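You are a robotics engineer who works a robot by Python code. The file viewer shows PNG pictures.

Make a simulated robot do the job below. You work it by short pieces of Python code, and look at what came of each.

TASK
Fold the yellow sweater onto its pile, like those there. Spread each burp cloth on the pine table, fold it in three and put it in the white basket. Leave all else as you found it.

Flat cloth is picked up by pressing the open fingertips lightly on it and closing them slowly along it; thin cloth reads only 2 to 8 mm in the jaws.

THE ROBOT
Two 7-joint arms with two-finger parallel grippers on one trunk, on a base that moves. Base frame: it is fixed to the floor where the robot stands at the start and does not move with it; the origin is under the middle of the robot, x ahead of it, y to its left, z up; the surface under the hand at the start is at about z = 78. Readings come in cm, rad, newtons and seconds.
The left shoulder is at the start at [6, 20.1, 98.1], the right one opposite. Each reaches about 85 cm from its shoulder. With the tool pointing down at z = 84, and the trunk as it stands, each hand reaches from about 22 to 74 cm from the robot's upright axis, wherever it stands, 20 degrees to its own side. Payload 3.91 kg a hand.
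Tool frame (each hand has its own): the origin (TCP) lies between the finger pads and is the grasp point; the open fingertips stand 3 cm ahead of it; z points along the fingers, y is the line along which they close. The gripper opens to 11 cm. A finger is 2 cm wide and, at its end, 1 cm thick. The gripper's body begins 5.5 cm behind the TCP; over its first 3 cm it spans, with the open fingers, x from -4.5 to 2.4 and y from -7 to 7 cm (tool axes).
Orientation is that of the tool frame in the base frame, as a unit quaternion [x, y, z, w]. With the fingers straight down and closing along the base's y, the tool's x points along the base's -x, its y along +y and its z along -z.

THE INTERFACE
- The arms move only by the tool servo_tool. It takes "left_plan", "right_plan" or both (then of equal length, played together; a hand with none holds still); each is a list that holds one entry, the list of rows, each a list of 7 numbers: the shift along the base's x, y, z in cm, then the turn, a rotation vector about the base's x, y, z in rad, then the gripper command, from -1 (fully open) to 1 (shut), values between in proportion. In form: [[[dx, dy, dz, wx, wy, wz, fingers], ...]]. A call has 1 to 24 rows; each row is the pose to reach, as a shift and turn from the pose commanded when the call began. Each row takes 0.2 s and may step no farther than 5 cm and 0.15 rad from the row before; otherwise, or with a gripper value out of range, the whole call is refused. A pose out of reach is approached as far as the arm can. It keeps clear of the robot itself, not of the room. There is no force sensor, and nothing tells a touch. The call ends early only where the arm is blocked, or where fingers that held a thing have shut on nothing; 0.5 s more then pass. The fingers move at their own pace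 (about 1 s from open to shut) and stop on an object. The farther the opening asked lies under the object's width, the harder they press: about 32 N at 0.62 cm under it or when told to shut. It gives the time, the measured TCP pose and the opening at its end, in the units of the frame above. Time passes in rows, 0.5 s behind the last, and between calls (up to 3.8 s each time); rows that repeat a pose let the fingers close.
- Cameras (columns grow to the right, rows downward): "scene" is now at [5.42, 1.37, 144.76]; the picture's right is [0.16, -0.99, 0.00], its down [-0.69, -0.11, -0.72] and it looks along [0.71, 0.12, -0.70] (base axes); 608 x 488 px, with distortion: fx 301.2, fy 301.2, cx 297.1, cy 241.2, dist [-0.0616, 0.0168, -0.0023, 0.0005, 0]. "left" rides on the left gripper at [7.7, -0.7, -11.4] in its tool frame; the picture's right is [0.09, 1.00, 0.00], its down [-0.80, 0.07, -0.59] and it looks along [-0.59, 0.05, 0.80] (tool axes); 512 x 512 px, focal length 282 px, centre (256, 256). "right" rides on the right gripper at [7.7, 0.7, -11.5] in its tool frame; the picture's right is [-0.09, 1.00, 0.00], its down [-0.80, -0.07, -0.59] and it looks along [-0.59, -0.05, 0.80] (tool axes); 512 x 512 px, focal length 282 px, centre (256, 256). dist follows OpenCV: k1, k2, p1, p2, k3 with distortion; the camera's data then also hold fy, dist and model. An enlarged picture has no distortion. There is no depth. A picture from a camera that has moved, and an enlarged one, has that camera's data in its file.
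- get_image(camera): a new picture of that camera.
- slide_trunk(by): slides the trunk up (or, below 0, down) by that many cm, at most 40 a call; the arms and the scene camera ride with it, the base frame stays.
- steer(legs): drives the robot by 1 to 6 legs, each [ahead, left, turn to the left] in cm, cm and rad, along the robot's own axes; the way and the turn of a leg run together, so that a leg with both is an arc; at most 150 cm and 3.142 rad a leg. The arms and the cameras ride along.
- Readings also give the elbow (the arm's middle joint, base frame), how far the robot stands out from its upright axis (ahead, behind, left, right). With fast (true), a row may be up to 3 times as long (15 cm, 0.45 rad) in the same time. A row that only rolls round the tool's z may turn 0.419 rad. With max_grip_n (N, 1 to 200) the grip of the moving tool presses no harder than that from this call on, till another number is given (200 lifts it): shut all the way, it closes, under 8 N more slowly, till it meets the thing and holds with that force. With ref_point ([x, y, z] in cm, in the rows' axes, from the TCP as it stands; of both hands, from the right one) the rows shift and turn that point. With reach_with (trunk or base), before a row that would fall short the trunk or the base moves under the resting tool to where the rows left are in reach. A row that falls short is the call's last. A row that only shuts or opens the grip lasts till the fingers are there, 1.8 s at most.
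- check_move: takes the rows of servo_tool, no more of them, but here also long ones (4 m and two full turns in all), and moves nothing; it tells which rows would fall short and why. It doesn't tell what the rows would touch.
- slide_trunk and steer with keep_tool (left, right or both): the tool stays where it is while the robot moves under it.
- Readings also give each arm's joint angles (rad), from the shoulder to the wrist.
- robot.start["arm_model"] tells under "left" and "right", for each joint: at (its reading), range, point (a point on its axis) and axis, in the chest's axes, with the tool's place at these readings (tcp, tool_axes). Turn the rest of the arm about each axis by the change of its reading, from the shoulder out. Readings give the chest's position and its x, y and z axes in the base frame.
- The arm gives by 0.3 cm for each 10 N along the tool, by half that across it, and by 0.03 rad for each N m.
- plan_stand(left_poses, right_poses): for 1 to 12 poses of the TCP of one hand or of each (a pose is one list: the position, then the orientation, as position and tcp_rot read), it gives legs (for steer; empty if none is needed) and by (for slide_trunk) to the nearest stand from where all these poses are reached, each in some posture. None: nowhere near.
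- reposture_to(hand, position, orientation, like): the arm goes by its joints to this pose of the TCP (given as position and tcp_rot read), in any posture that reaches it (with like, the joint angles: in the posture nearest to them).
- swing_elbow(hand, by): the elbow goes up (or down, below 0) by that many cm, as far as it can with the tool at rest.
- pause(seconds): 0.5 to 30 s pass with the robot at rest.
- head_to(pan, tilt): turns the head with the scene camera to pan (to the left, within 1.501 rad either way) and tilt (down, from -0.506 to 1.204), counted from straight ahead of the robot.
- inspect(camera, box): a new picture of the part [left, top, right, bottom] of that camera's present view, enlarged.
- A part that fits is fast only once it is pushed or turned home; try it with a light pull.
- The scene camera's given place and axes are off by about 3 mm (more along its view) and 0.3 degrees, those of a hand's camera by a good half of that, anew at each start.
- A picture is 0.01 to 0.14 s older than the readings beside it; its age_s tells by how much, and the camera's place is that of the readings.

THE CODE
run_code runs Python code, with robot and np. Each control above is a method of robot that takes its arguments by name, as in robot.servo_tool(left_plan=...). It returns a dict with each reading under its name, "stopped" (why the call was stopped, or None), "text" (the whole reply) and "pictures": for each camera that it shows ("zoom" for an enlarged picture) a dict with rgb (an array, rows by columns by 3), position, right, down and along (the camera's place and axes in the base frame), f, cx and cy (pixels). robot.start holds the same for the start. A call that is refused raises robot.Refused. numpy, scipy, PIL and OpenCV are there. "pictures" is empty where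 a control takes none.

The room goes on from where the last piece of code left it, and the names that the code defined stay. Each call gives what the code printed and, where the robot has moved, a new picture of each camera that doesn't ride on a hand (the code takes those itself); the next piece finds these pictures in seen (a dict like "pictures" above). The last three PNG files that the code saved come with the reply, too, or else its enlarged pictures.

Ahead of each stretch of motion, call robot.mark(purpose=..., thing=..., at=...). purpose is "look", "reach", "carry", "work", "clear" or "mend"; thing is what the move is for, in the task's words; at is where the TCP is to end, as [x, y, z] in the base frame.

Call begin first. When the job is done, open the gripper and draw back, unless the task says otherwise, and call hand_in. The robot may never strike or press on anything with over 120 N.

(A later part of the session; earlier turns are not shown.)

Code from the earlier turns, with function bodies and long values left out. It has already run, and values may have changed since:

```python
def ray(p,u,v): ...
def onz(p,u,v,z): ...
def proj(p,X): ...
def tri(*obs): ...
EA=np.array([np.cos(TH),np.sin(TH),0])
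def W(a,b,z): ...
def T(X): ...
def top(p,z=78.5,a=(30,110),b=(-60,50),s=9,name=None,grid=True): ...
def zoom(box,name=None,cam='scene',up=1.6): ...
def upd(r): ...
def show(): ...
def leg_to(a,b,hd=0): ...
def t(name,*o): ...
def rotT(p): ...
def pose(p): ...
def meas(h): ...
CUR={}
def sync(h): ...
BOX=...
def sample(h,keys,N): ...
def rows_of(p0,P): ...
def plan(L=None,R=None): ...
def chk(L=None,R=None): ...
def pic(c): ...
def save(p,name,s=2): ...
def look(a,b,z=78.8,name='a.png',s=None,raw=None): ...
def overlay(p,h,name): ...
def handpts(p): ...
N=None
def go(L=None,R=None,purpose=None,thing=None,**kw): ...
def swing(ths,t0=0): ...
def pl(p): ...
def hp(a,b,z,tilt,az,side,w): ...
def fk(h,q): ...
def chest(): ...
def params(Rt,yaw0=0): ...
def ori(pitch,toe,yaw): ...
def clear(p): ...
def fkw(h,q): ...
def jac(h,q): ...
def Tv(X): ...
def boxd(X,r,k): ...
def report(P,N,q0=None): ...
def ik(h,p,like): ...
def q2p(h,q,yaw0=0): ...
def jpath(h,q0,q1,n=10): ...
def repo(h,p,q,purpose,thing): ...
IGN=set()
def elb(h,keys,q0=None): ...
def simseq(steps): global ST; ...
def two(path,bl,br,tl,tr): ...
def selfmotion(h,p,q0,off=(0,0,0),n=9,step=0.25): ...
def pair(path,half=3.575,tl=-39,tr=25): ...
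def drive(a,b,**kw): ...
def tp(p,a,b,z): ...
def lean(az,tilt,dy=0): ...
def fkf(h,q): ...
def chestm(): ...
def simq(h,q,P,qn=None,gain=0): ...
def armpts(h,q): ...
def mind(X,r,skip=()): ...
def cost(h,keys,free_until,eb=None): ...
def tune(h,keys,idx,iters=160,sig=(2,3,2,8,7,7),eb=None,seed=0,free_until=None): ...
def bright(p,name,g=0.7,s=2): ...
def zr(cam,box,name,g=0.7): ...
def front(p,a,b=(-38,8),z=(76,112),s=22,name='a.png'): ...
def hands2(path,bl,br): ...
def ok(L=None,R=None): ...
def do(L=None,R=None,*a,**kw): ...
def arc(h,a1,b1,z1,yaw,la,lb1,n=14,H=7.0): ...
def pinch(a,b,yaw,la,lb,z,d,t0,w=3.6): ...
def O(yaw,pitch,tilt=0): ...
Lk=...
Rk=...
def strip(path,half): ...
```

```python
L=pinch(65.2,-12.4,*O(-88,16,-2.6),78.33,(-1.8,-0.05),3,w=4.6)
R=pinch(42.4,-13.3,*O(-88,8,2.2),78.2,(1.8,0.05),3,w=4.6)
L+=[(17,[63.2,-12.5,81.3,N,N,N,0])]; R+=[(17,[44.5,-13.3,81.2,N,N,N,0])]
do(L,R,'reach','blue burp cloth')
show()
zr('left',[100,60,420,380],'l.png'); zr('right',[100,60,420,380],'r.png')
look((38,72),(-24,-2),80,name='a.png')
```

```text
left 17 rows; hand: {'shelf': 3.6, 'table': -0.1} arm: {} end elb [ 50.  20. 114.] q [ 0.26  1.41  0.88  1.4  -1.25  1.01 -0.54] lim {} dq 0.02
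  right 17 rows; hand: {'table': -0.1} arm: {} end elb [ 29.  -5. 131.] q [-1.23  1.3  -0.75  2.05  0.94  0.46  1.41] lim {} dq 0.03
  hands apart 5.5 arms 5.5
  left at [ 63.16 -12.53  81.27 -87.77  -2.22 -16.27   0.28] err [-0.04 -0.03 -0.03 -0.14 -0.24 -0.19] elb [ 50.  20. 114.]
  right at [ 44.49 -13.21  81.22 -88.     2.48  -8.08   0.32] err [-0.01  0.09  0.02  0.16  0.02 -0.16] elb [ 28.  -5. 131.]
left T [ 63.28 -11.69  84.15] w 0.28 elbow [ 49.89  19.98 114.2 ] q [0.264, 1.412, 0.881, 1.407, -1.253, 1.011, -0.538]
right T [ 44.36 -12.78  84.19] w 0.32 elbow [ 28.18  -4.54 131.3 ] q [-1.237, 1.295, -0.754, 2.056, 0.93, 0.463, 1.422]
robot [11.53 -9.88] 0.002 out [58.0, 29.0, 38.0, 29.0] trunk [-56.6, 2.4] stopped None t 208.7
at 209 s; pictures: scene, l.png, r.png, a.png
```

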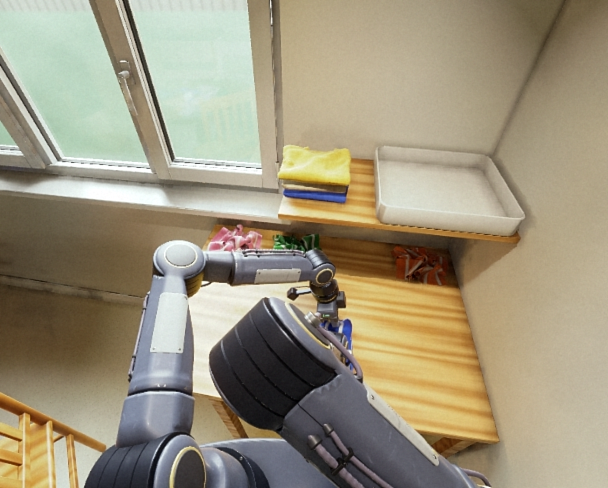

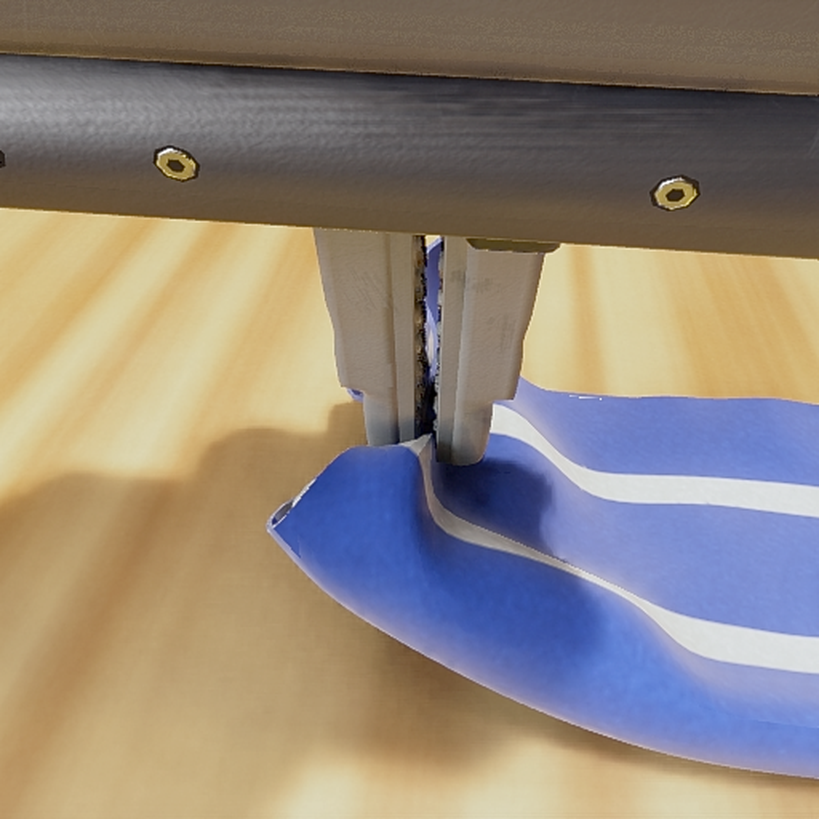

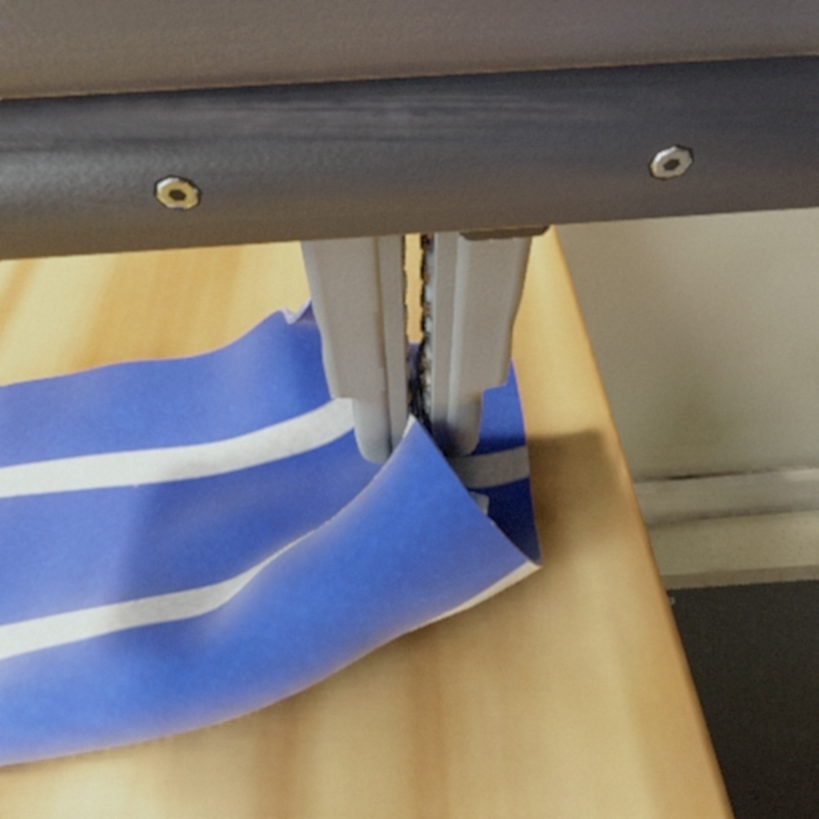

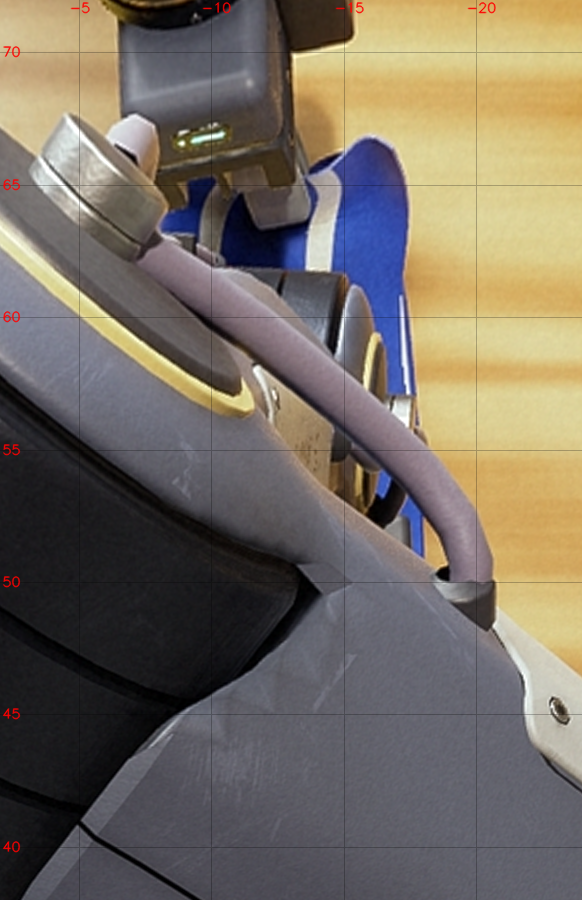

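```python
pr=zr('right',[190,140,310,280],'r.png',0.55); pl=zr('left',[190,140,330,280],'l.png',0.55)
```

```text
at 209 s; pictures: r.png, l.png
```

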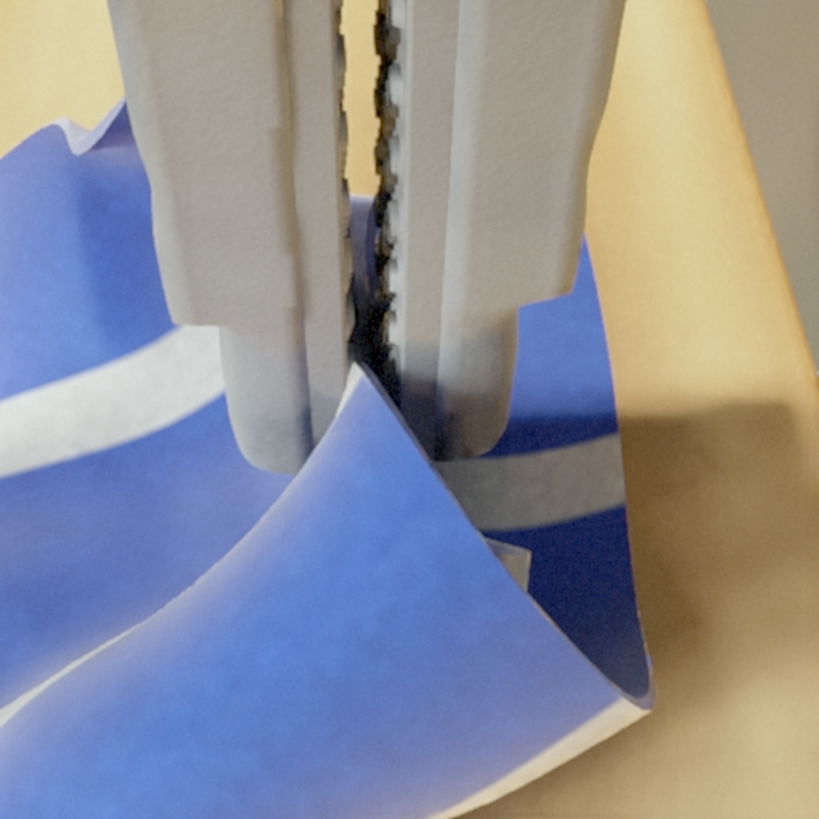

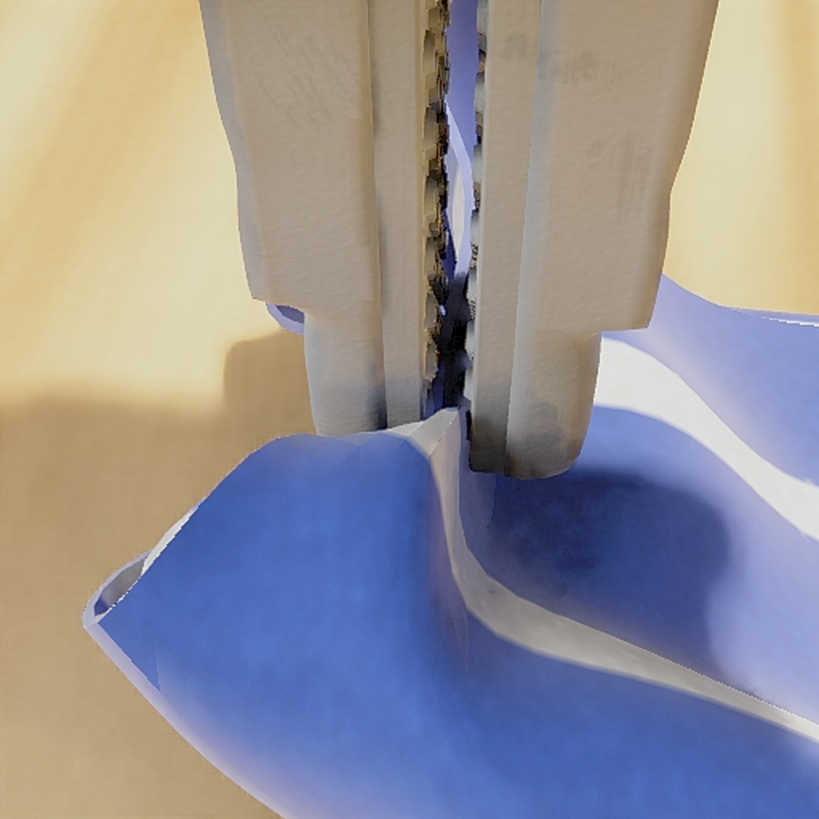

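```python
C1=strip([(4,55,-14,85,-82,(16,8),(4,4)),(12,61,-25,100,-35,(20,14),(10,2)),(19,67,-30,122,0,(28,24),(16,-4))],9.15)
do(*C1,'carry','blue burp cloth')
show()
zr('left',[60,40,460,440],'l.png'); zr('right',[60,40,460,440],'r.png')
S=pic('scene'); zoom([330,100,560,330],'a.png')
```

```text
left 19 rows; hand: {'shelf': 3.2, 'table': 3.6} arm: {} end elb [ 41.  12. 136.] q [-0.28  0.81  0.88  1.14 -1.07  1.28  1.15] lim {} dq 0.15
  right 19 rows; hand: {'table': 3.7} arm: {} end elb [ 27. -32. 145.] q [-0.8   0.41 -1.04  1.33  0.02  1.11 -0.21] lim {} dq 0.13
  hands apart 5.1 arms 5.1
  left at [ 67.02 -20.83 121.94   3.89  28.28 -14.6    0.28] err [ 0.02  0.02 -0.06 -0.12 -0.06  0.09] elb [ 41.  12. 137.]
  right at [ 67.03 -39.08 122.03   0.82  24.18  -3.82   0.32] err [ 0.03  0.07  0.03 -0.03  0.17 -0.05] elb [ 26. -32. 145.]
left T [ 65.61 -20.1  124.49] w 0.28 elbow [ 40.91  11.91 136.6 ] q [-0.276, 0.799, 0.883, 1.152, -1.073, 1.283, 1.154]
right T [ 65.8  -38.89 124.76] w 0.32 elbow [ 26.46 -31.99 144.7 ] q [-0.815, 0.396, -1.035, 1.335, 0.003, 1.105, -0.192]
robot [11.53 -9.88] 0.002 out [56.0, 29.0, 29.0, 34.0] trunk [-56.6, 2.4] stopped None t 213.9
at 214 s; pictures: scene, l.png, r.png, a.png
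```

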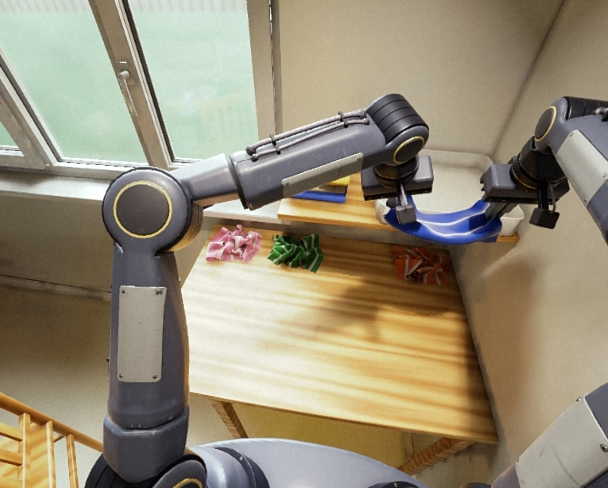

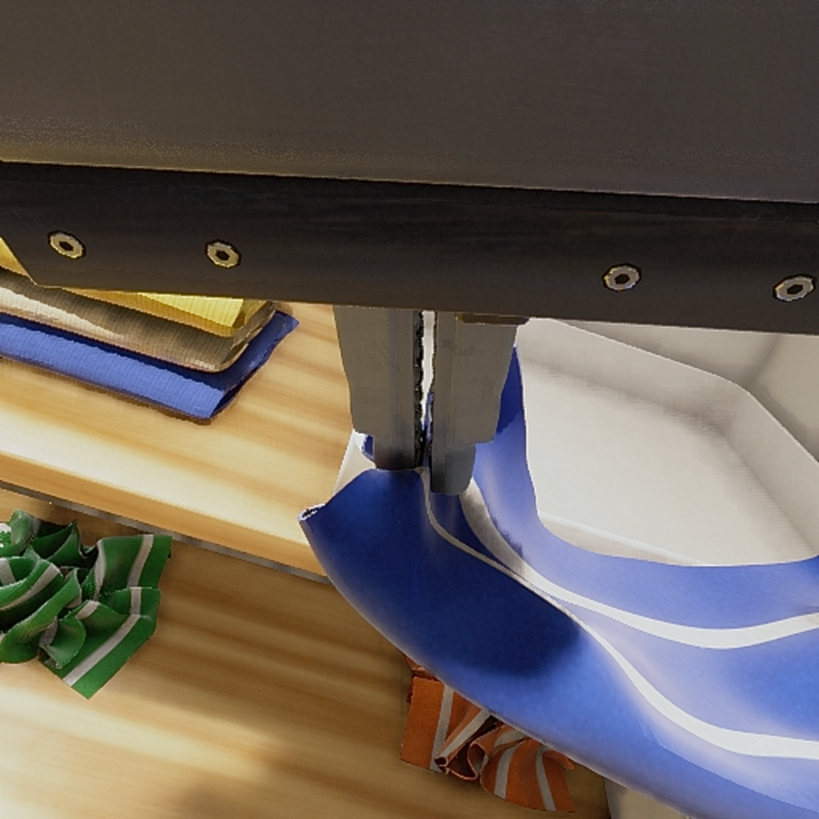

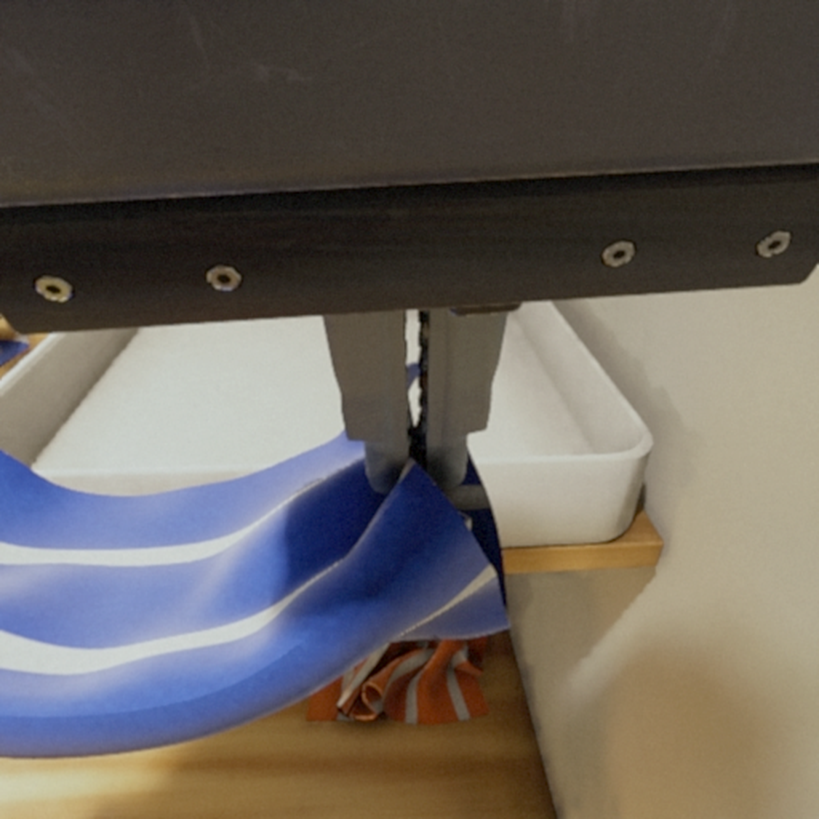

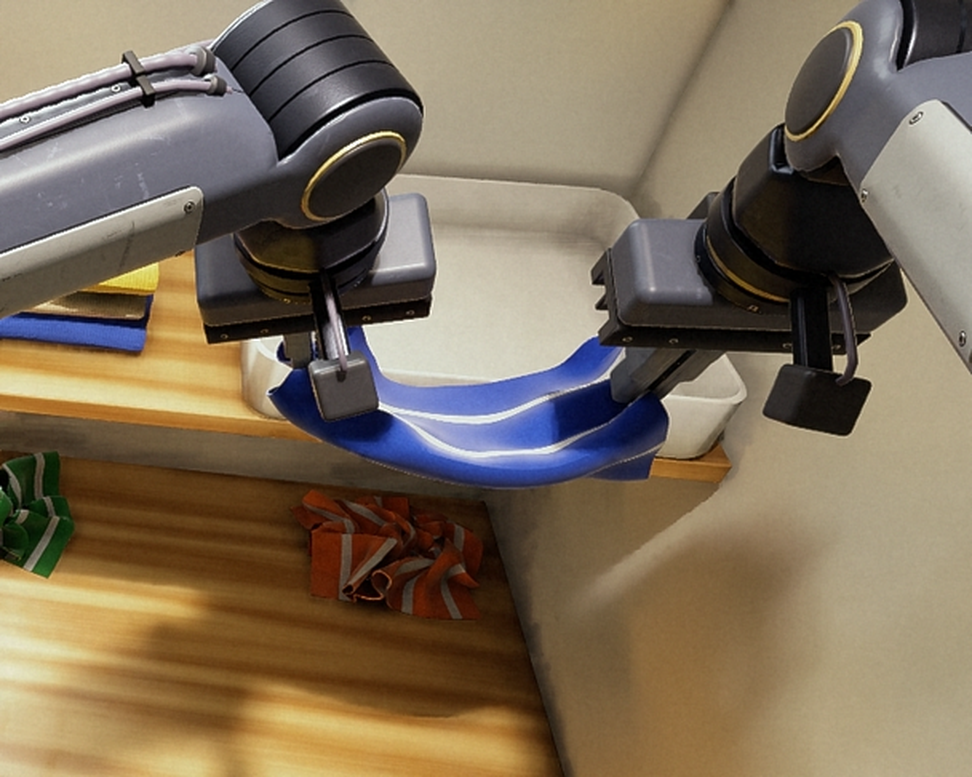

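```python
ps=zoom([330,100,560,330]); k=1.6
print(ps['rgb'].shape)
def ona(p,u,v,a):
    o,d=ray(p,u,v); return T(o+d*(a-o@EA)/(d@EA))
for nm,(u,v),a in (('far edge',(470,385),72.3),('far stripe',(470,420),69.3),('near stripe',(500,456),64.8),('near edge',(530,487),62.3),('corner r',(648,478),62.5)):
    print(nm,ona(ps,u/k,v/k,a))
pr=zoom([60,40,460,440],None,'right'); n=pr['rgb'].shape[0]
def fl(u,v): return (n-1-u/k,n-1-v/k)
t('near stripe',(ps,500/k,456/k),(pr,*fl(110,660)))
t('far stripe',(ps,470/k,420/k),(pr,*fl(70,556)))
t('corner',(ps,648/k,478/k),(pr,*fl(508,630)))
C1b=strip([(5,68,-31,126,0,(28,24),(16,-4))],9.7)
C2=strip([(6,88,-34.8,124,0,(33,28),(20,-4)),(9,93.5,-34.8,119.5,0,(33,28),(20,-4)),(13,93.5,-34.8,113.2,0,(33,28),(20,-4))],10.1)
simseq([('go',*C1b),('base',10.5,-2.5,0),('go',*C2)])
print(BOX,IGN)
```

```text
(486, 608, 3)
far edge [ 72.3  -32.54 117.87]
far stripe [ 69.3  -32.17 117.3 ]
near stripe [ 64.8  -32.75 118.33]
near edge [ 62.3  -33.94 118.31]
corner r [ 62.5  -39.89 119.77]
near stripe [ 62.87 -31.83 119.88] [0.07, 0.07]
far stripe [ 65.08 -30.26 120.71] [0.04, 0.04]
corner [ 64.78 -41.56 117.71] [0.11, 0.11]
  left 5 rows; hand: {} arm: {} end elb [ 41.  10. 137.] q [-0.35  0.83  0.88  0.95 -1.07  1.39  1.06] lim {} dq 0.05
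  right 5 rows; hand: {} arm: {} end elb [ 28. -32. 144.] q [-0.72  0.43 -1.01  1.14  0.06  1.25 -0.25] lim {} dq 0.05
  hands apart 6.3 arms 6.3
   -> ok
base (10.5, -2.5, 0)
  left 13 rows; hand: {'shelf': 0.8, 'bskF': 1.9, 'bskL': 1.5} arm: {} end elb [ 58.   3. 127.] q [-0.29  1.19  0.81  0.65 -1.18  1.08  0.89] lim {} dq 0.14
  right 13 rows; hand: {'shelf': 1.2, 'wallR': 1.4, 'bskF': 3.8, 'bskR': 2.7} arm: {} end elb [ 53. -34. 135.] q [-0.27  0.86 -0.81  0.82  0.34  1.04 -0.35] lim {} dq 0.1
  hands apart 7.4 arms 7.4
   -> ok
{'shelf': ([74.2, -54, 108.8], [106, 5.4, 111.5]), 'wallR': ([-80, -70, 0], [110, -52.8, 250]), 'wallB': ([104.5, -70, 0], [130, 90, 250]), 'bskF': ([74, -52.5, 111], [75, -19, 117.3]), 'bskL': ([74, -19.5, 111], [104, -18.5, 117.3]), 'bskR': ([74, -51.7, 111], [104, -50.5, 117.3]), 'sill': ([97, 5, 92], [106, 90, 99]), 'pile': ([80.5, -11, 111], [98.5, 6, 115]), 'table': ([39.4, -52.6, 74], [103, 38.5, 78])} set()
at 214 s; pictures: 355_zoom.png, 356_zoom.png
```

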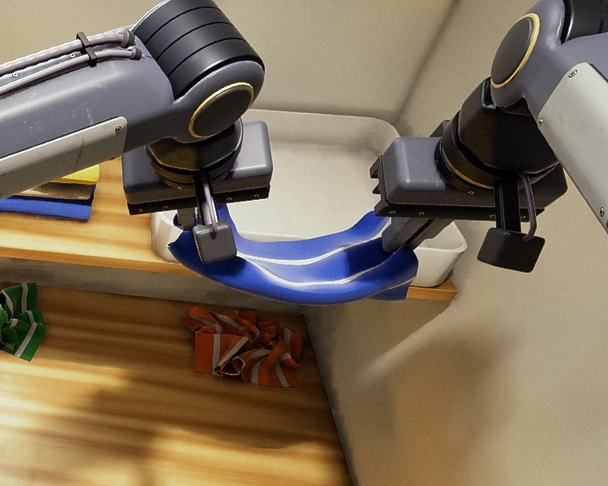

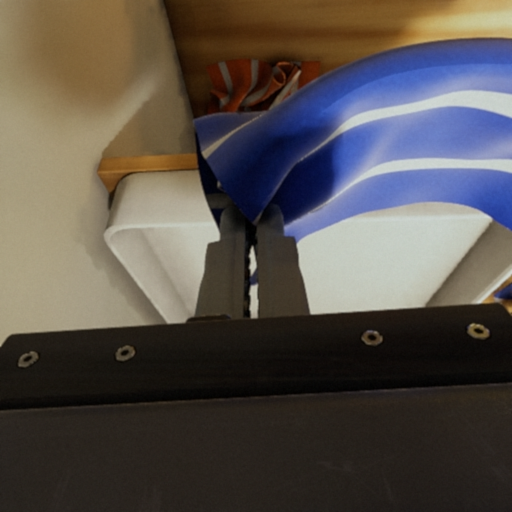

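```python
C2=strip([(6,88,-34.5,124,0,(33,28),(17,-4)),(10,93.5,-34.5,118.5,0,(33,28),(17,-4))],9.9)
C3=strip([(5,93.8,-34.5,113.2,0,(33,28),(17,-4))],10.1)
simseq([('go',*C1b),('base',10.5,-2.5,0),('go',*C2),('go',*C3)])
do(*C1b,'carry','blue burp cloth')
robot.mark(purpose='carry',thing='blue burp cloth',at=[round(float(v),1) for v in W(78.5,-24,128.5)])
drive(22,-12.4)
do(*C2,'carry','blue burp cloth')
zr('left',[60,40,460,440],'l.png'); zr('right',[60,40,460,440],'r.png'); zoom([330,100,560,330],'a.png')
```

```text
left 5 rows; hand: {} arm: {} end elb [ 41.  10. 137.] q [-0.35  0.83  0.88  0.95 -1.07  1.39  1.06] lim {} dq 0.05
  right 5 rows; hand: {} arm: {} end elb [ 28. -32. 144.] q [-0.72  0.43 -1.01  1.14  0.06  1.25 -0.25] lim {} dq 0.05
  hands apart 6.3 arms 6.3
   -> ok
base (10.5, -2.5, 0)
  left 10 rows; hand: {} arm: {} end elb [ 57.  -1. 128.] q [-0.43  1.22  0.82  0.37 -1.17  1.26  0.73] lim {} dq 0.08
  right 10 rows; hand: {'wallR': 1.9} arm: {} end elb [ 53. -34. 135.] q [-0.25  0.86 -0.82  0.65  0.33  1.21 -0.3 ] lim {} dq 0.07
  hands apart 7.2 arms 7.2
   -> ok
  left 5 rows; hand: {'shelf': 0.9, 'bskF': 2.2, 'bskL': 1.7} arm: {} end elb [ 58.   2. 127.] q [-0.33  1.21  0.8   0.59 -1.19  1.13  0.85] lim {} dq 0.06
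  right 5 rows; hand: {'shelf': 1.2, 'wallR': 1.7, 'bskR': 2.7} arm: {} end elb [ 53. -34. 135.] q [-0.26  0.87 -0.81  0.81  0.34  1.05 -0.34] lim {} dq 0.04
  hands apart 7.6 arms 7.6
   -> ok
  left 5 rows; hand: {} arm: {} end elb [ 41.  10. 137.] q [-0.35  0.83  0.88  0.95 -1.07  1.39  1.06] lim {} dq 0.05
  right 5 rows; hand: {} arm: {} end elb [ 28. -32. 144.] q [-0.72  0.43 -1.01  1.14  0.06  1.25 -0.25] lim {} dq 0.05
  hands apart 6.3 arms 6.3
  left at [ 68.05 -21.31 125.96   3.87  28.14 -14.58   0.28] err [ 0.05 -0.01 -0.04 -0.14 -0.2   0.11] elb [ 41.  10. 137.]
  right at [ 68.06 -40.67 125.98   0.82  24.18  -3.82   0.32] err [ 0.06  0.03 -0.02 -0.03  0.17 -0.05] elb [ 28. -32. 144.]
left T [ 76.89 -23.49 128.5 ] w 0.28 elbow [ 51.32   6.93 136.7 ] q [-0.358, 0.824, 0.873, 0.96, -1.058, 1.388, 1.059]
right T [ 76.98 -43.38 128.72] w 0.32 elbow [ 38.22 -34.56 144.3 ] q [-0.738, 0.431, -1.03, 1.15, 0.059, 1.246, -0.251]
robot [ 22.05 -12.59] -0.007 out [58.0, 29.0, 29.0, 36.0] trunk [-56.6, 2.4] stopped None t 217.2
  left 10 rows; hand: {} arm: {} end elb [ 57.  -1. 128.] q [-0.42  1.21  0.8   0.37 -1.16  1.25  0.73] lim {} dq 0.08
  right 10 rows; hand: {'wallR': 1.9} arm: {} end elb [ 53. -35. 135.] q [-0.26  0.87 -0.83  0.63  0.35  1.22 -0.3 ] lim {} dq 0.07
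  hands apart 7.2 arms 7.2
  left at [ 93.54 -24.69 118.48   4.88  33.15 -15.     0.28] err [ 0.04 -0.09 -0.02 -0.19 -0.29  0.05] elb [ 57.  -1. 128.]
  right at [ 93.51 -44.47 118.52   0.83  27.87  -3.74   0.32] err [ 0.01 -0.07  0.02 -0.17 -0.15 -0.07] elb [ 52. -35. 135.]
at 220 s; pictures: scene, l.png, r.png, a.png
```

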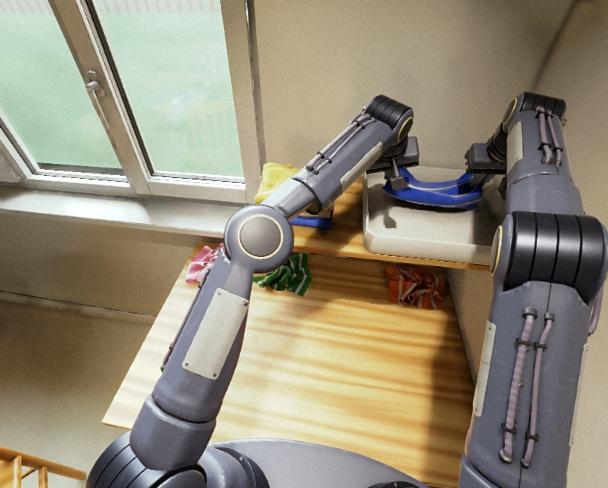

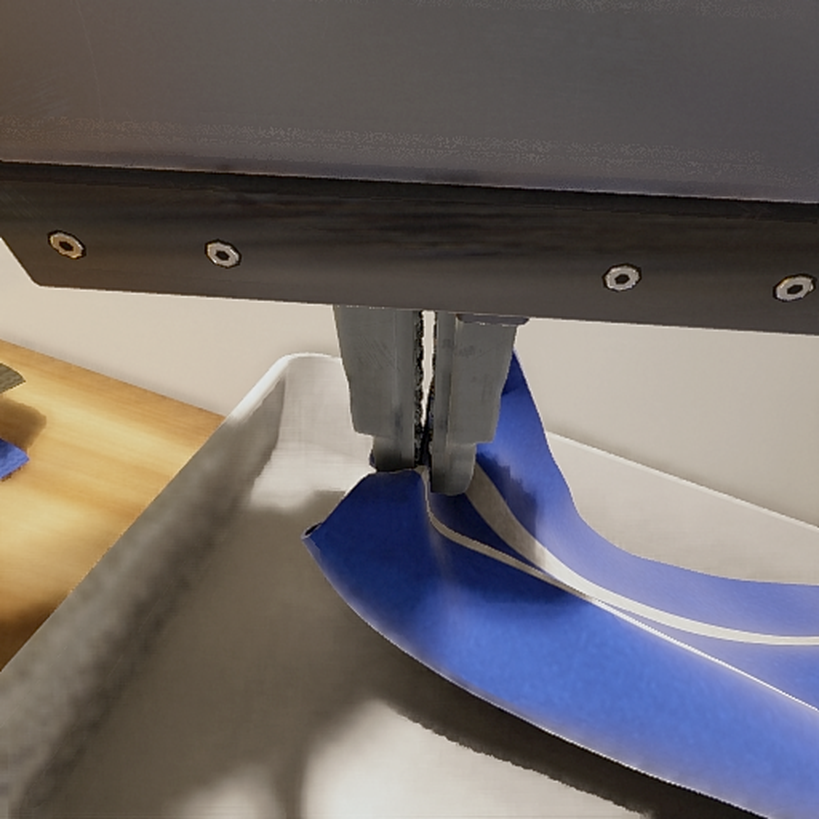

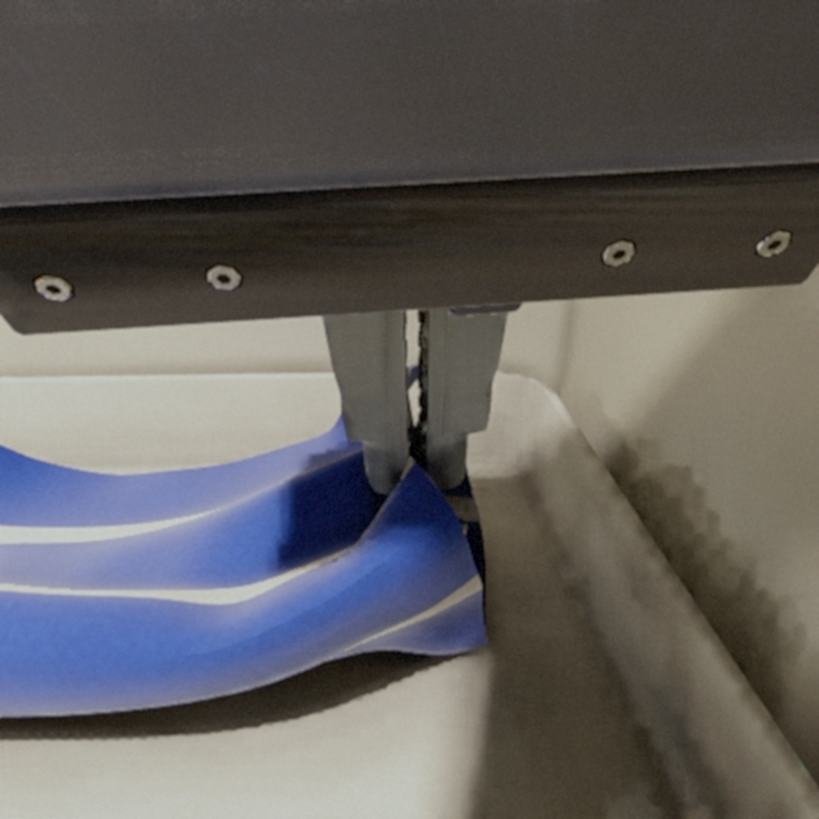

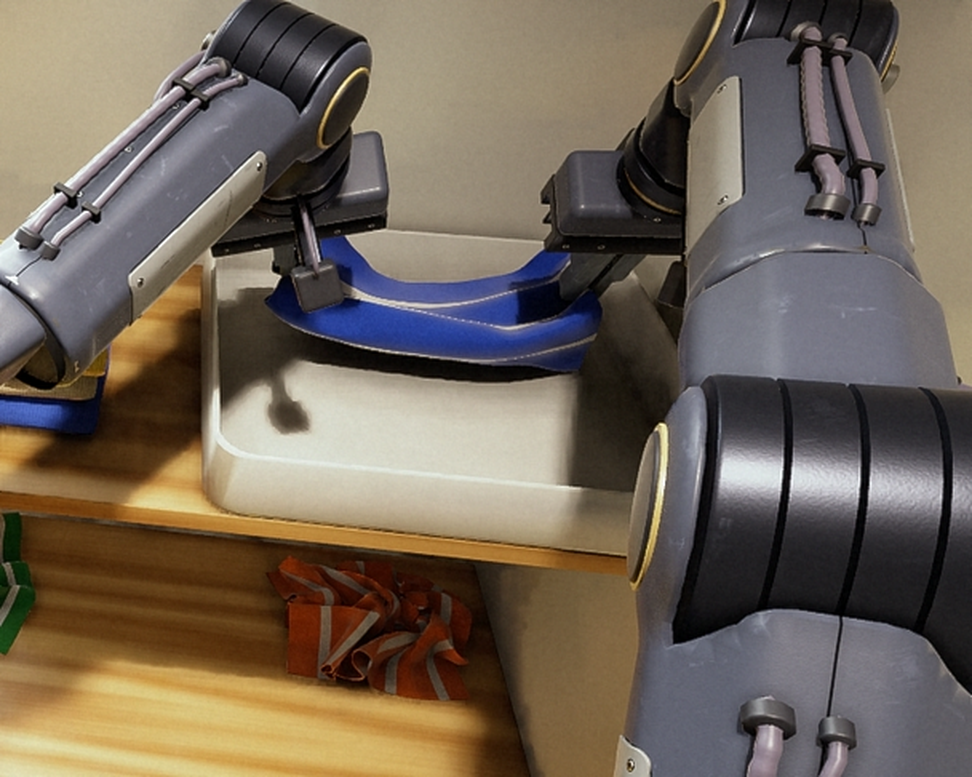

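```python
La,Ra=strip([(3,92.9,-34.5,116.0,0,(33,28),(16,-4))],10.0)
Lb,Rb=strip([(8,95.0,-34.5,113.1,0,(33,28),(15,-4))],10.15)
L=La+Lb; R=Ra+Rb
for K in (L,R):
    for k_ in K: k_[1].append(0)
chk(L,R)
```

```text
left 8 rows; hand: {'shelf': 0.8, 'bskF': 3.1, 'bskL': 1.8} arm: {} end elb [ 58.  -1. 126.] q [-0.38  1.25  0.73  0.45 -1.14  1.16  0.76] lim {} dq 0.07
  right 8 rows; hand: {'shelf': 1.1, 'wallR': 1.6, 'bskR': 2.6} arm: {} end elb [ 54. -35. 134.] q [-0.23  0.92 -0.78  0.7   0.34  1.09 -0.31] lim {} dq 0.06
  hands apart 7.6 arms 7.6
every row is in reach
at 220 s; pictures: scene
```

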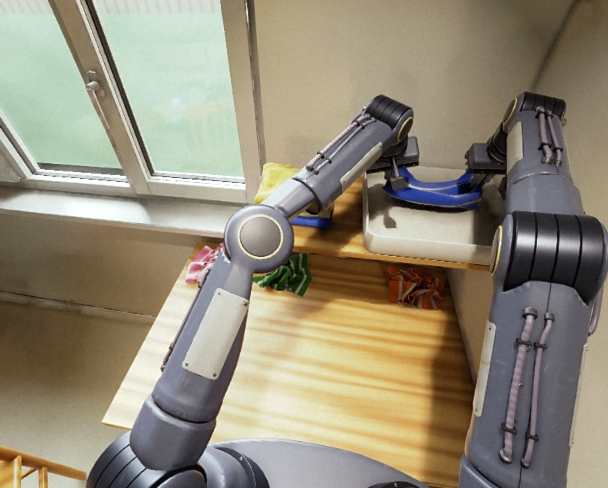

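```python
IGN={'shelf'}
do(L,R,'carry','blue burp cloth')
zr('left',[60,40,460,440],'l.png'); zr('right',[60,40,460,440],'r.png'); zoom([350,130,520,270],'a.png')
```

```text
left 8 rows; hand: {'shelf': 0.8, 'bskF': 3.1, 'bskL': 1.8} arm: {} end elb [ 58.  -1. 126.] q [-0.38  1.25  0.73  0.45 -1.14  1.16  0.76] lim {} dq 0.07
  right 8 rows; hand: {'shelf': 1.1, 'wallR': 1.6, 'bskR': 2.6} arm: {} end elb [ 54. -35. 134.] q [-0.23  0.92 -0.78  0.7   0.34  1.09 -0.31] lim {} dq 0.06
  hands apart 7.6 arms 7.6
  left at [ 95.09 -24.31 113.26   4.74  33.65 -13.34   0.28] err [ 0.09  0.04  0.16  0.28  0.3  -0.05] elb [ 58.  -0. 126.]
  right at [ 95.02 -44.63 113.06   0.83  27.87  -3.74   0.32] err [ 0.02  0.02 -0.04 -0.17 -0.15 -0.07] elb [ 54. -35. 134.]
at 222 s; pictures: scene, l.png, r.png, a.png
```

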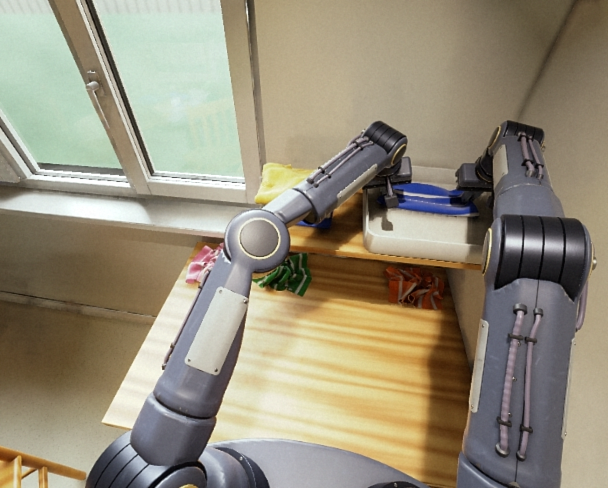

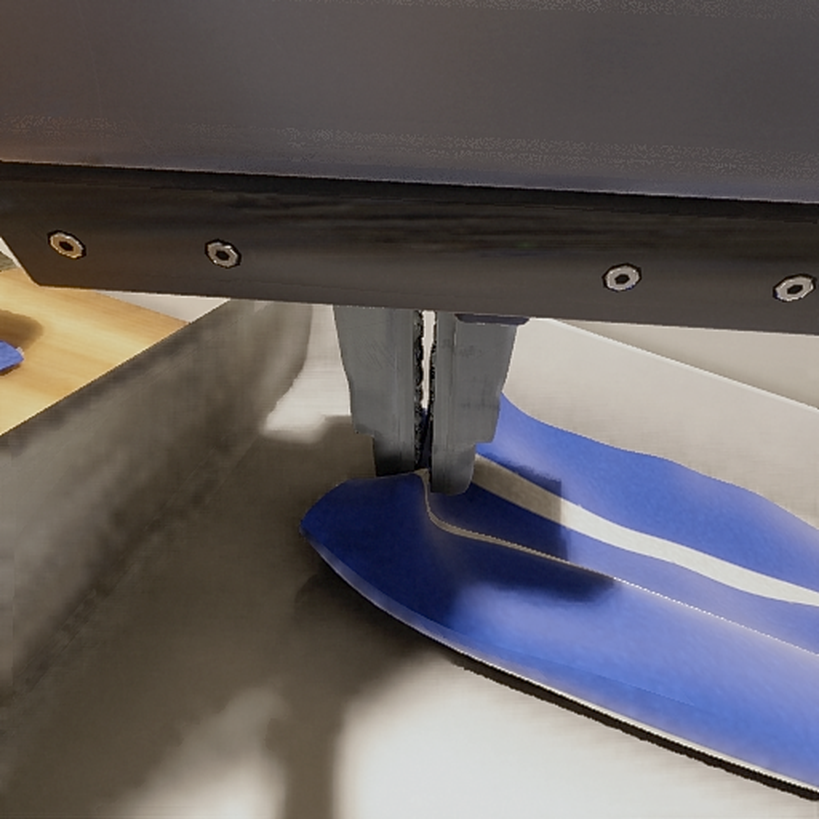

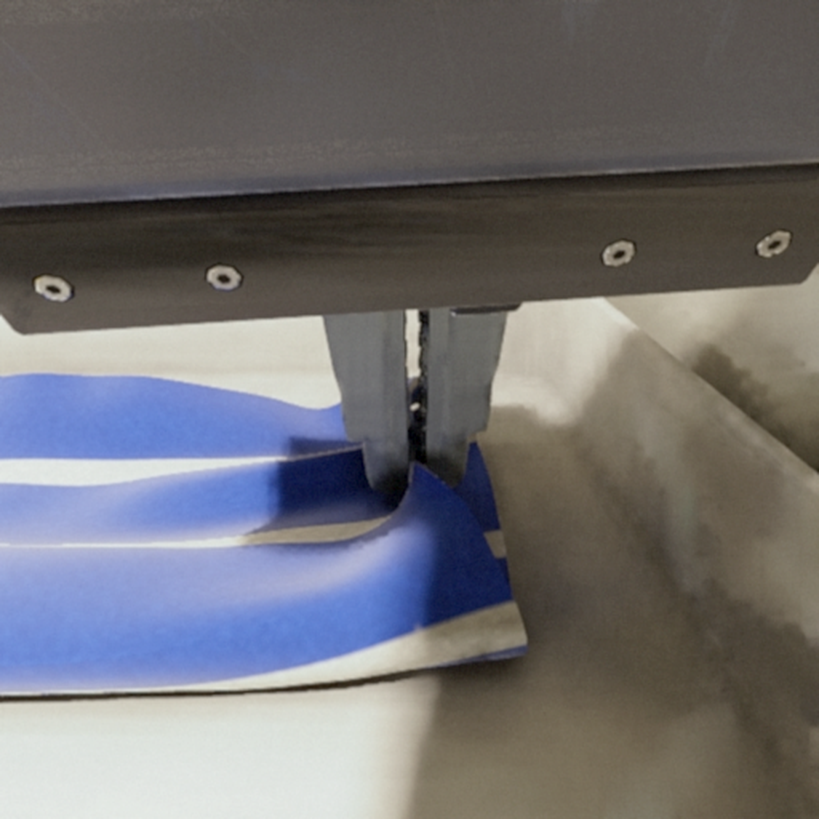

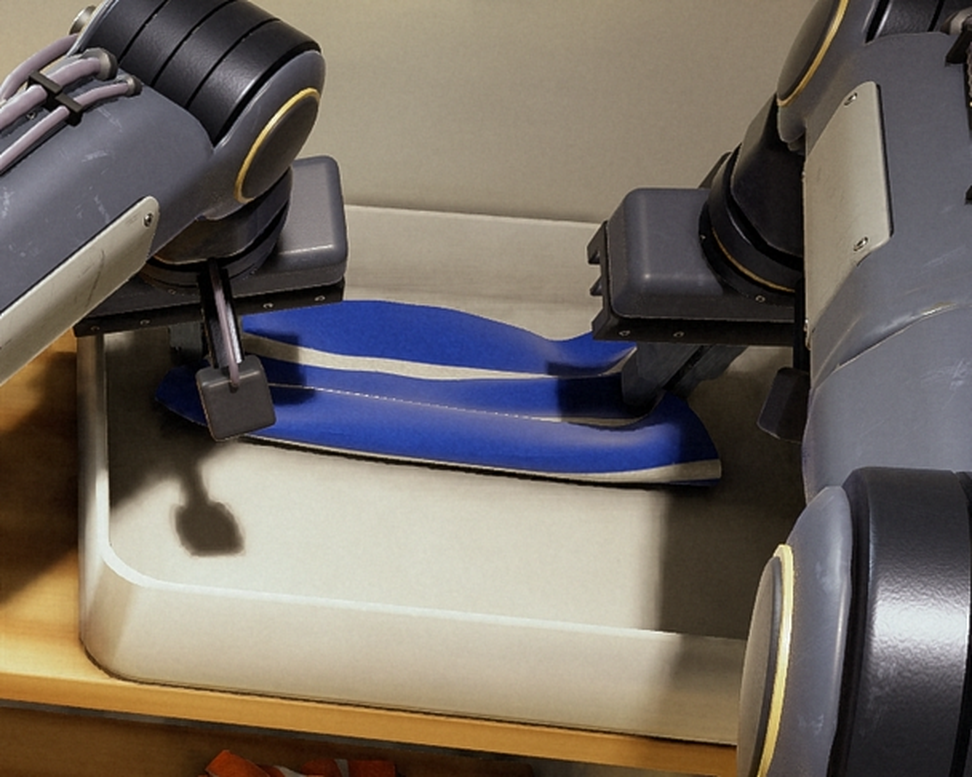

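```python
L=[(4,[N,-24.1,113.3,N,N,N,4.0]),(6,[N,-24.0,113.5,N,N,N,4.4]),(11,[91.5,-24,119.5,N,N,N,4.4])]
R=[(4,[N,-44.8,113.1,N,N,N,4.0]),(6,[N,-44.8,113.3,N,N,N,4.4]),(11,[91.5,-44.3,119.5,N,N,N,4.4])]
do(L,R,'clear','blue burp cloth')
zr('left',[60,40,460,440],'l.png'); zr('right',[60,40,460,440],'r.png'); zoom([350,130,520,270],'a.png')
```

```text
left 11 rows; hand: {'shelf': 0.5, 'bskF': 3.1, 'bskL': 0.2} arm: {} end elb [ 56.   1. 130.] q [-0.39  1.12  0.78  0.54 -1.16  1.26  0.81] lim {} dq 0.03
  right 11 rows; hand: {'shelf': 0.9, 'wallR': 1.5, 'bskR': 2.5} arm: {} end elb [ 51. -34. 137.] q [-0.32  0.79 -0.82  0.76  0.28  1.18 -0.3 ] lim {} dq 0.04
  hands apart 7.8 arms 7.8
Traceback (most recent call last):
  File "code101", line 4, in <module>
    do(L,R,'clear','blue burp cloth')
    ~~^^^^^^^^^^^^^^^^^^^^^^^^^^^^^^^
  File "code76", line 6, in do
    def do(L=None,R=None,*a,**kw): ok(L,R); return go(L,R,*a,**kw)
                                                   ~~^^^^^^^^^^^^^
  File "code26", line 15, in go
    if report(P,N): raise RuntimeError('too near, nothing moved')
                    ^^^^^^^^^^^^^^^^^^^^^^^^^^^^^^^^^^^^^^^^^^^^^
RuntimeError: too near, nothing moved
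at 222 s; pictures: scene
```

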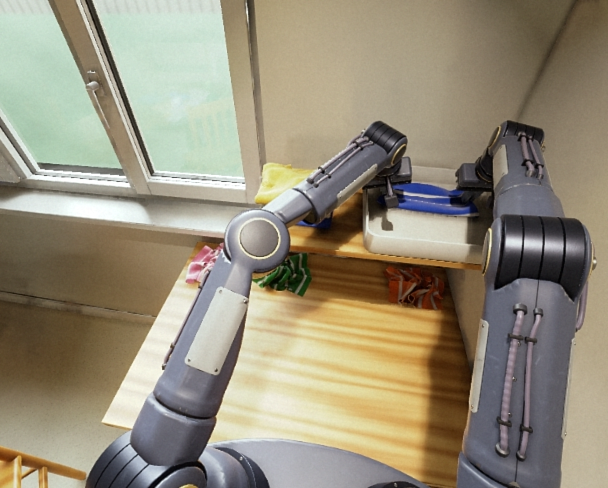

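```python
L=[(4,[N,-24.4,113.3,*O(0,33,-12),3.4]),(6,[N,-24.4,113.5,N,N,N,3.6]),(11,[91.5,-24.5,119.5,N,N,N,3.6])]
R=[(4,[N,-44.8,113.1,N,N,N,3.8]),(6,[N,-44.8,113.3,N,N,N,4.2]),(11,[91.5,-44.3,119.5,N,N,N,4.2])]
do(L,R,'clear','blue burp cloth')
zr('left',[60,40,460,440],'l.png'); zr('right',[60,40,460,440],'r.png'); zoom([350,130,520,270],'a.png')
```

```text
left 11 rows; hand: {'shelf': 0.7, 'bskF': 3.1, 'bskL': 0.7} arm: {} end elb [ 56.  -1. 129.] q [-0.45  1.16  0.75  0.44 -1.18  1.31  0.76] lim {} dq 0.04
  right 11 rows; hand: {'shelf': 0.9, 'wallR': 1.5, 'bskR': 2.6} arm: {} end elb [ 51. -34. 137.] q [-0.32  0.79 -0.82  0.76  0.28  1.18 -0.3 ] lim {} dq 0.04
  hands apart 6.9 arms 6.9
Traceback (most recent call last):
  File "code102", line 4, in <module>
    do(L,R,'clear','blue burp cloth')
    ~~^^^^^^^^^^^^^^^^^^^^^^^^^^^^^^^
  File "code76", line 6, in do
    def do(L=None,R=None,*a,**kw): ok(L,R); return go(L,R,*a,**kw)
                                                   ~~^^^^^^^^^^^^^
  File "code26", line 15, in go
    if report(P,N): raise RuntimeError('too near, nothing moved')
                    ^^^^^^^^^^^^^^^^^^^^^^^^^^^^^^^^^^^^^^^^^^^^^
RuntimeError: too near, nothing moved
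at 222 s; pictures: scene
```

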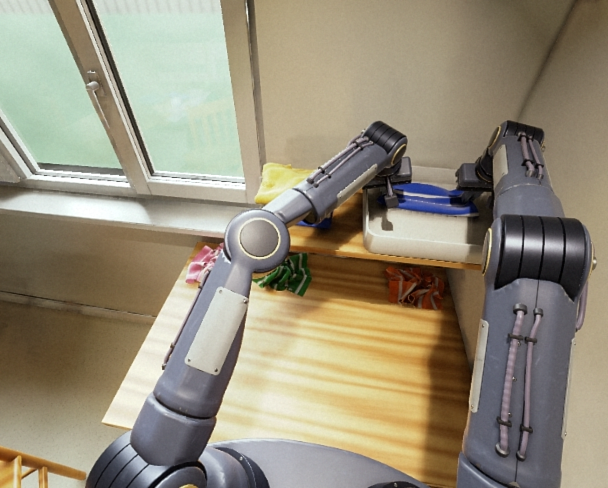

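```python
pl=zr('left',[60,40,460,440],'l.png'); 
for u,v in((0,435),(120,365),(230,303)): print('rim outer',T(onz(pl,*fl(u,v),117.2)))
for u,v in((0,725),(150,540),(290,385)): print('floor edge',T(onz(pl,*fl(u,v),111.8)))
for u,v in((300,530),(370,605),(819,790)): print('cloth',T(onz(pl,*fl(u,v),112.2)))
pr=zr('right',[60,40,460,440],'r.png')
for u,v in((605,300),(819,490)): print('rim R',T(onz(pr,*fl(u,v),117.2)))
for u,v in((570,425),(819,790)): print('floor R',T(onz(pr,*fl(u,v),111.8)))
for u,v in((527,652),(480,445),(0,695),(50,375)): print('cloth',T(onz(pr,*fl(u,v),112.0)))
```

```text
rim outer [ 85.82 -19.41 117.2 ]
rim outer [ 87.98 -19.41 117.2 ]
rim outer [ 91.77 -19.47 117.2 ]
floor edge [ 86.53 -19.17 111.8 ]
floor edge [ 90.9  -19.13 111.8 ]
floor edge [100.47 -19.45 111.8 ]
cloth [ 92.23 -22.03 112.2 ]
cloth [ 90.59 -24.03 112.2 ]
cloth [ 89.48 -33.61 112.2 ]
rim R [ 96.61 -49.96 117.2 ]
rim R [ 87.8  -49.77 117.2 ]
floor R [ 98.85 -50.47 111.8 ]
floor R [ 86.67 -50.8  111.8 ]
cloth [ 89.47 -46.46 112.  ]
cloth [ 97.33 -46.91 112.  ]
cloth [ 89.12 -36.43 112.  ]
cloth [103.   -30.84 112.  ]
at 222 s; pictures: l.png, r.png
```

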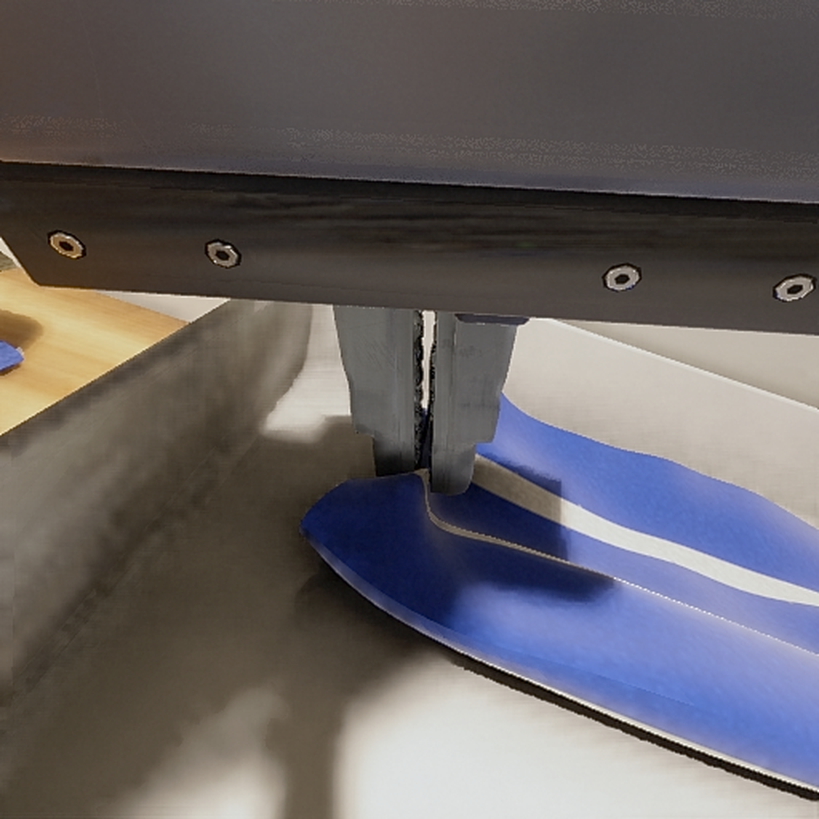

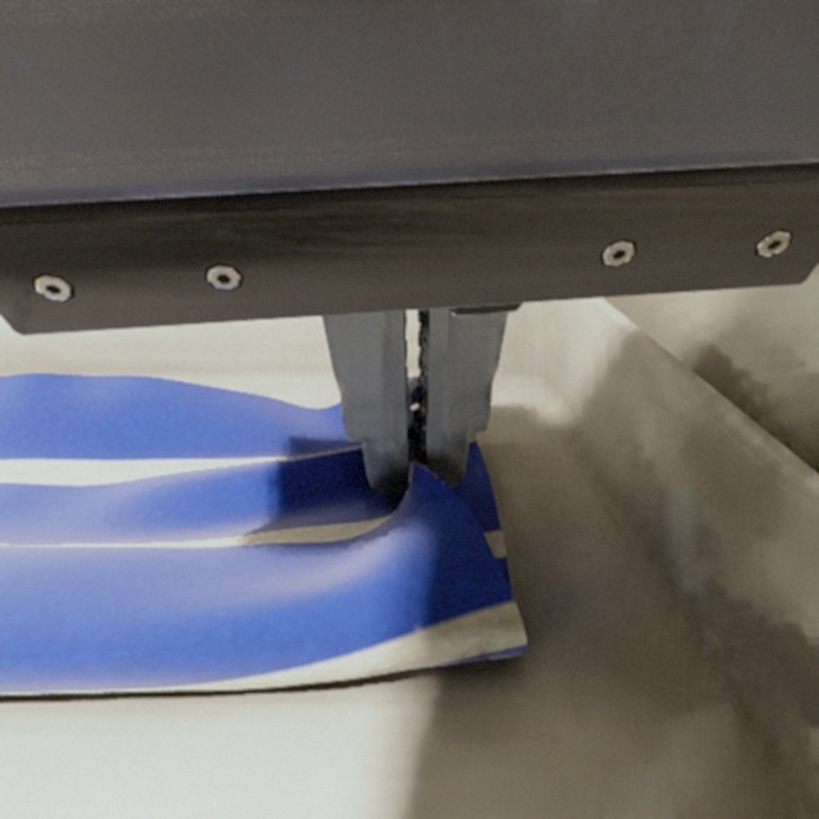

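```python
L=[(4,[N,-24.55,113.45,*O(0,33,-10),3.0]),(6,[N,-24.55,113.7,N,N,N,3.3]),(11,[91,-24.6,119.5,N,N,N,3.3])]
R=[(4,[N,-44.7,113.2,N,N,N,3.6]),(6,[N,-44.7,113.4,N,N,N,4.0]),(11,[91,-44.3,119.5,N,N,N,4.0])]
do(L,R,'clear','blue burp cloth')
zr('left',[60,40,460,440],'l.png'); zr('right',[60,40,460,440],'r.png'); zoom([350,130,520,270],'a.png')
```

```text
left 11 rows; hand: {'shelf': 0.8, 'bskF': 3.1, 'bskL': 1.3} arm: {} end elb [ 56.  -2. 130.] q [-0.47  1.16  0.74  0.44 -1.19  1.33  0.76] lim {} dq 0.06
  right 11 rows; hand: {'shelf': 1.0, 'wallR': 1.6, 'bskR': 2.6} arm: {} end elb [ 50. -34. 138.] q [-0.33  0.77 -0.82  0.79  0.27  1.17 -0.31] lim {} dq 0.04
  hands apart 6.5 arms 6.5
  left at [ 91.06 -24.64 119.46   3.03  32.84  -8.59   3.25] err [ 0.06 -0.04 -0.04  0.07 -0.32  0.27] elb [ 56.  -2. 130.]
  right at [ 91.01 -44.36 119.41   0.71  27.67  -3.63   4.03] err [ 0.01 -0.06 -0.09 -0.28 -0.35  0.05] elb [ 50. -34. 138.]
at 225 s; pictures: scene, l.png, r.png, a.png
```

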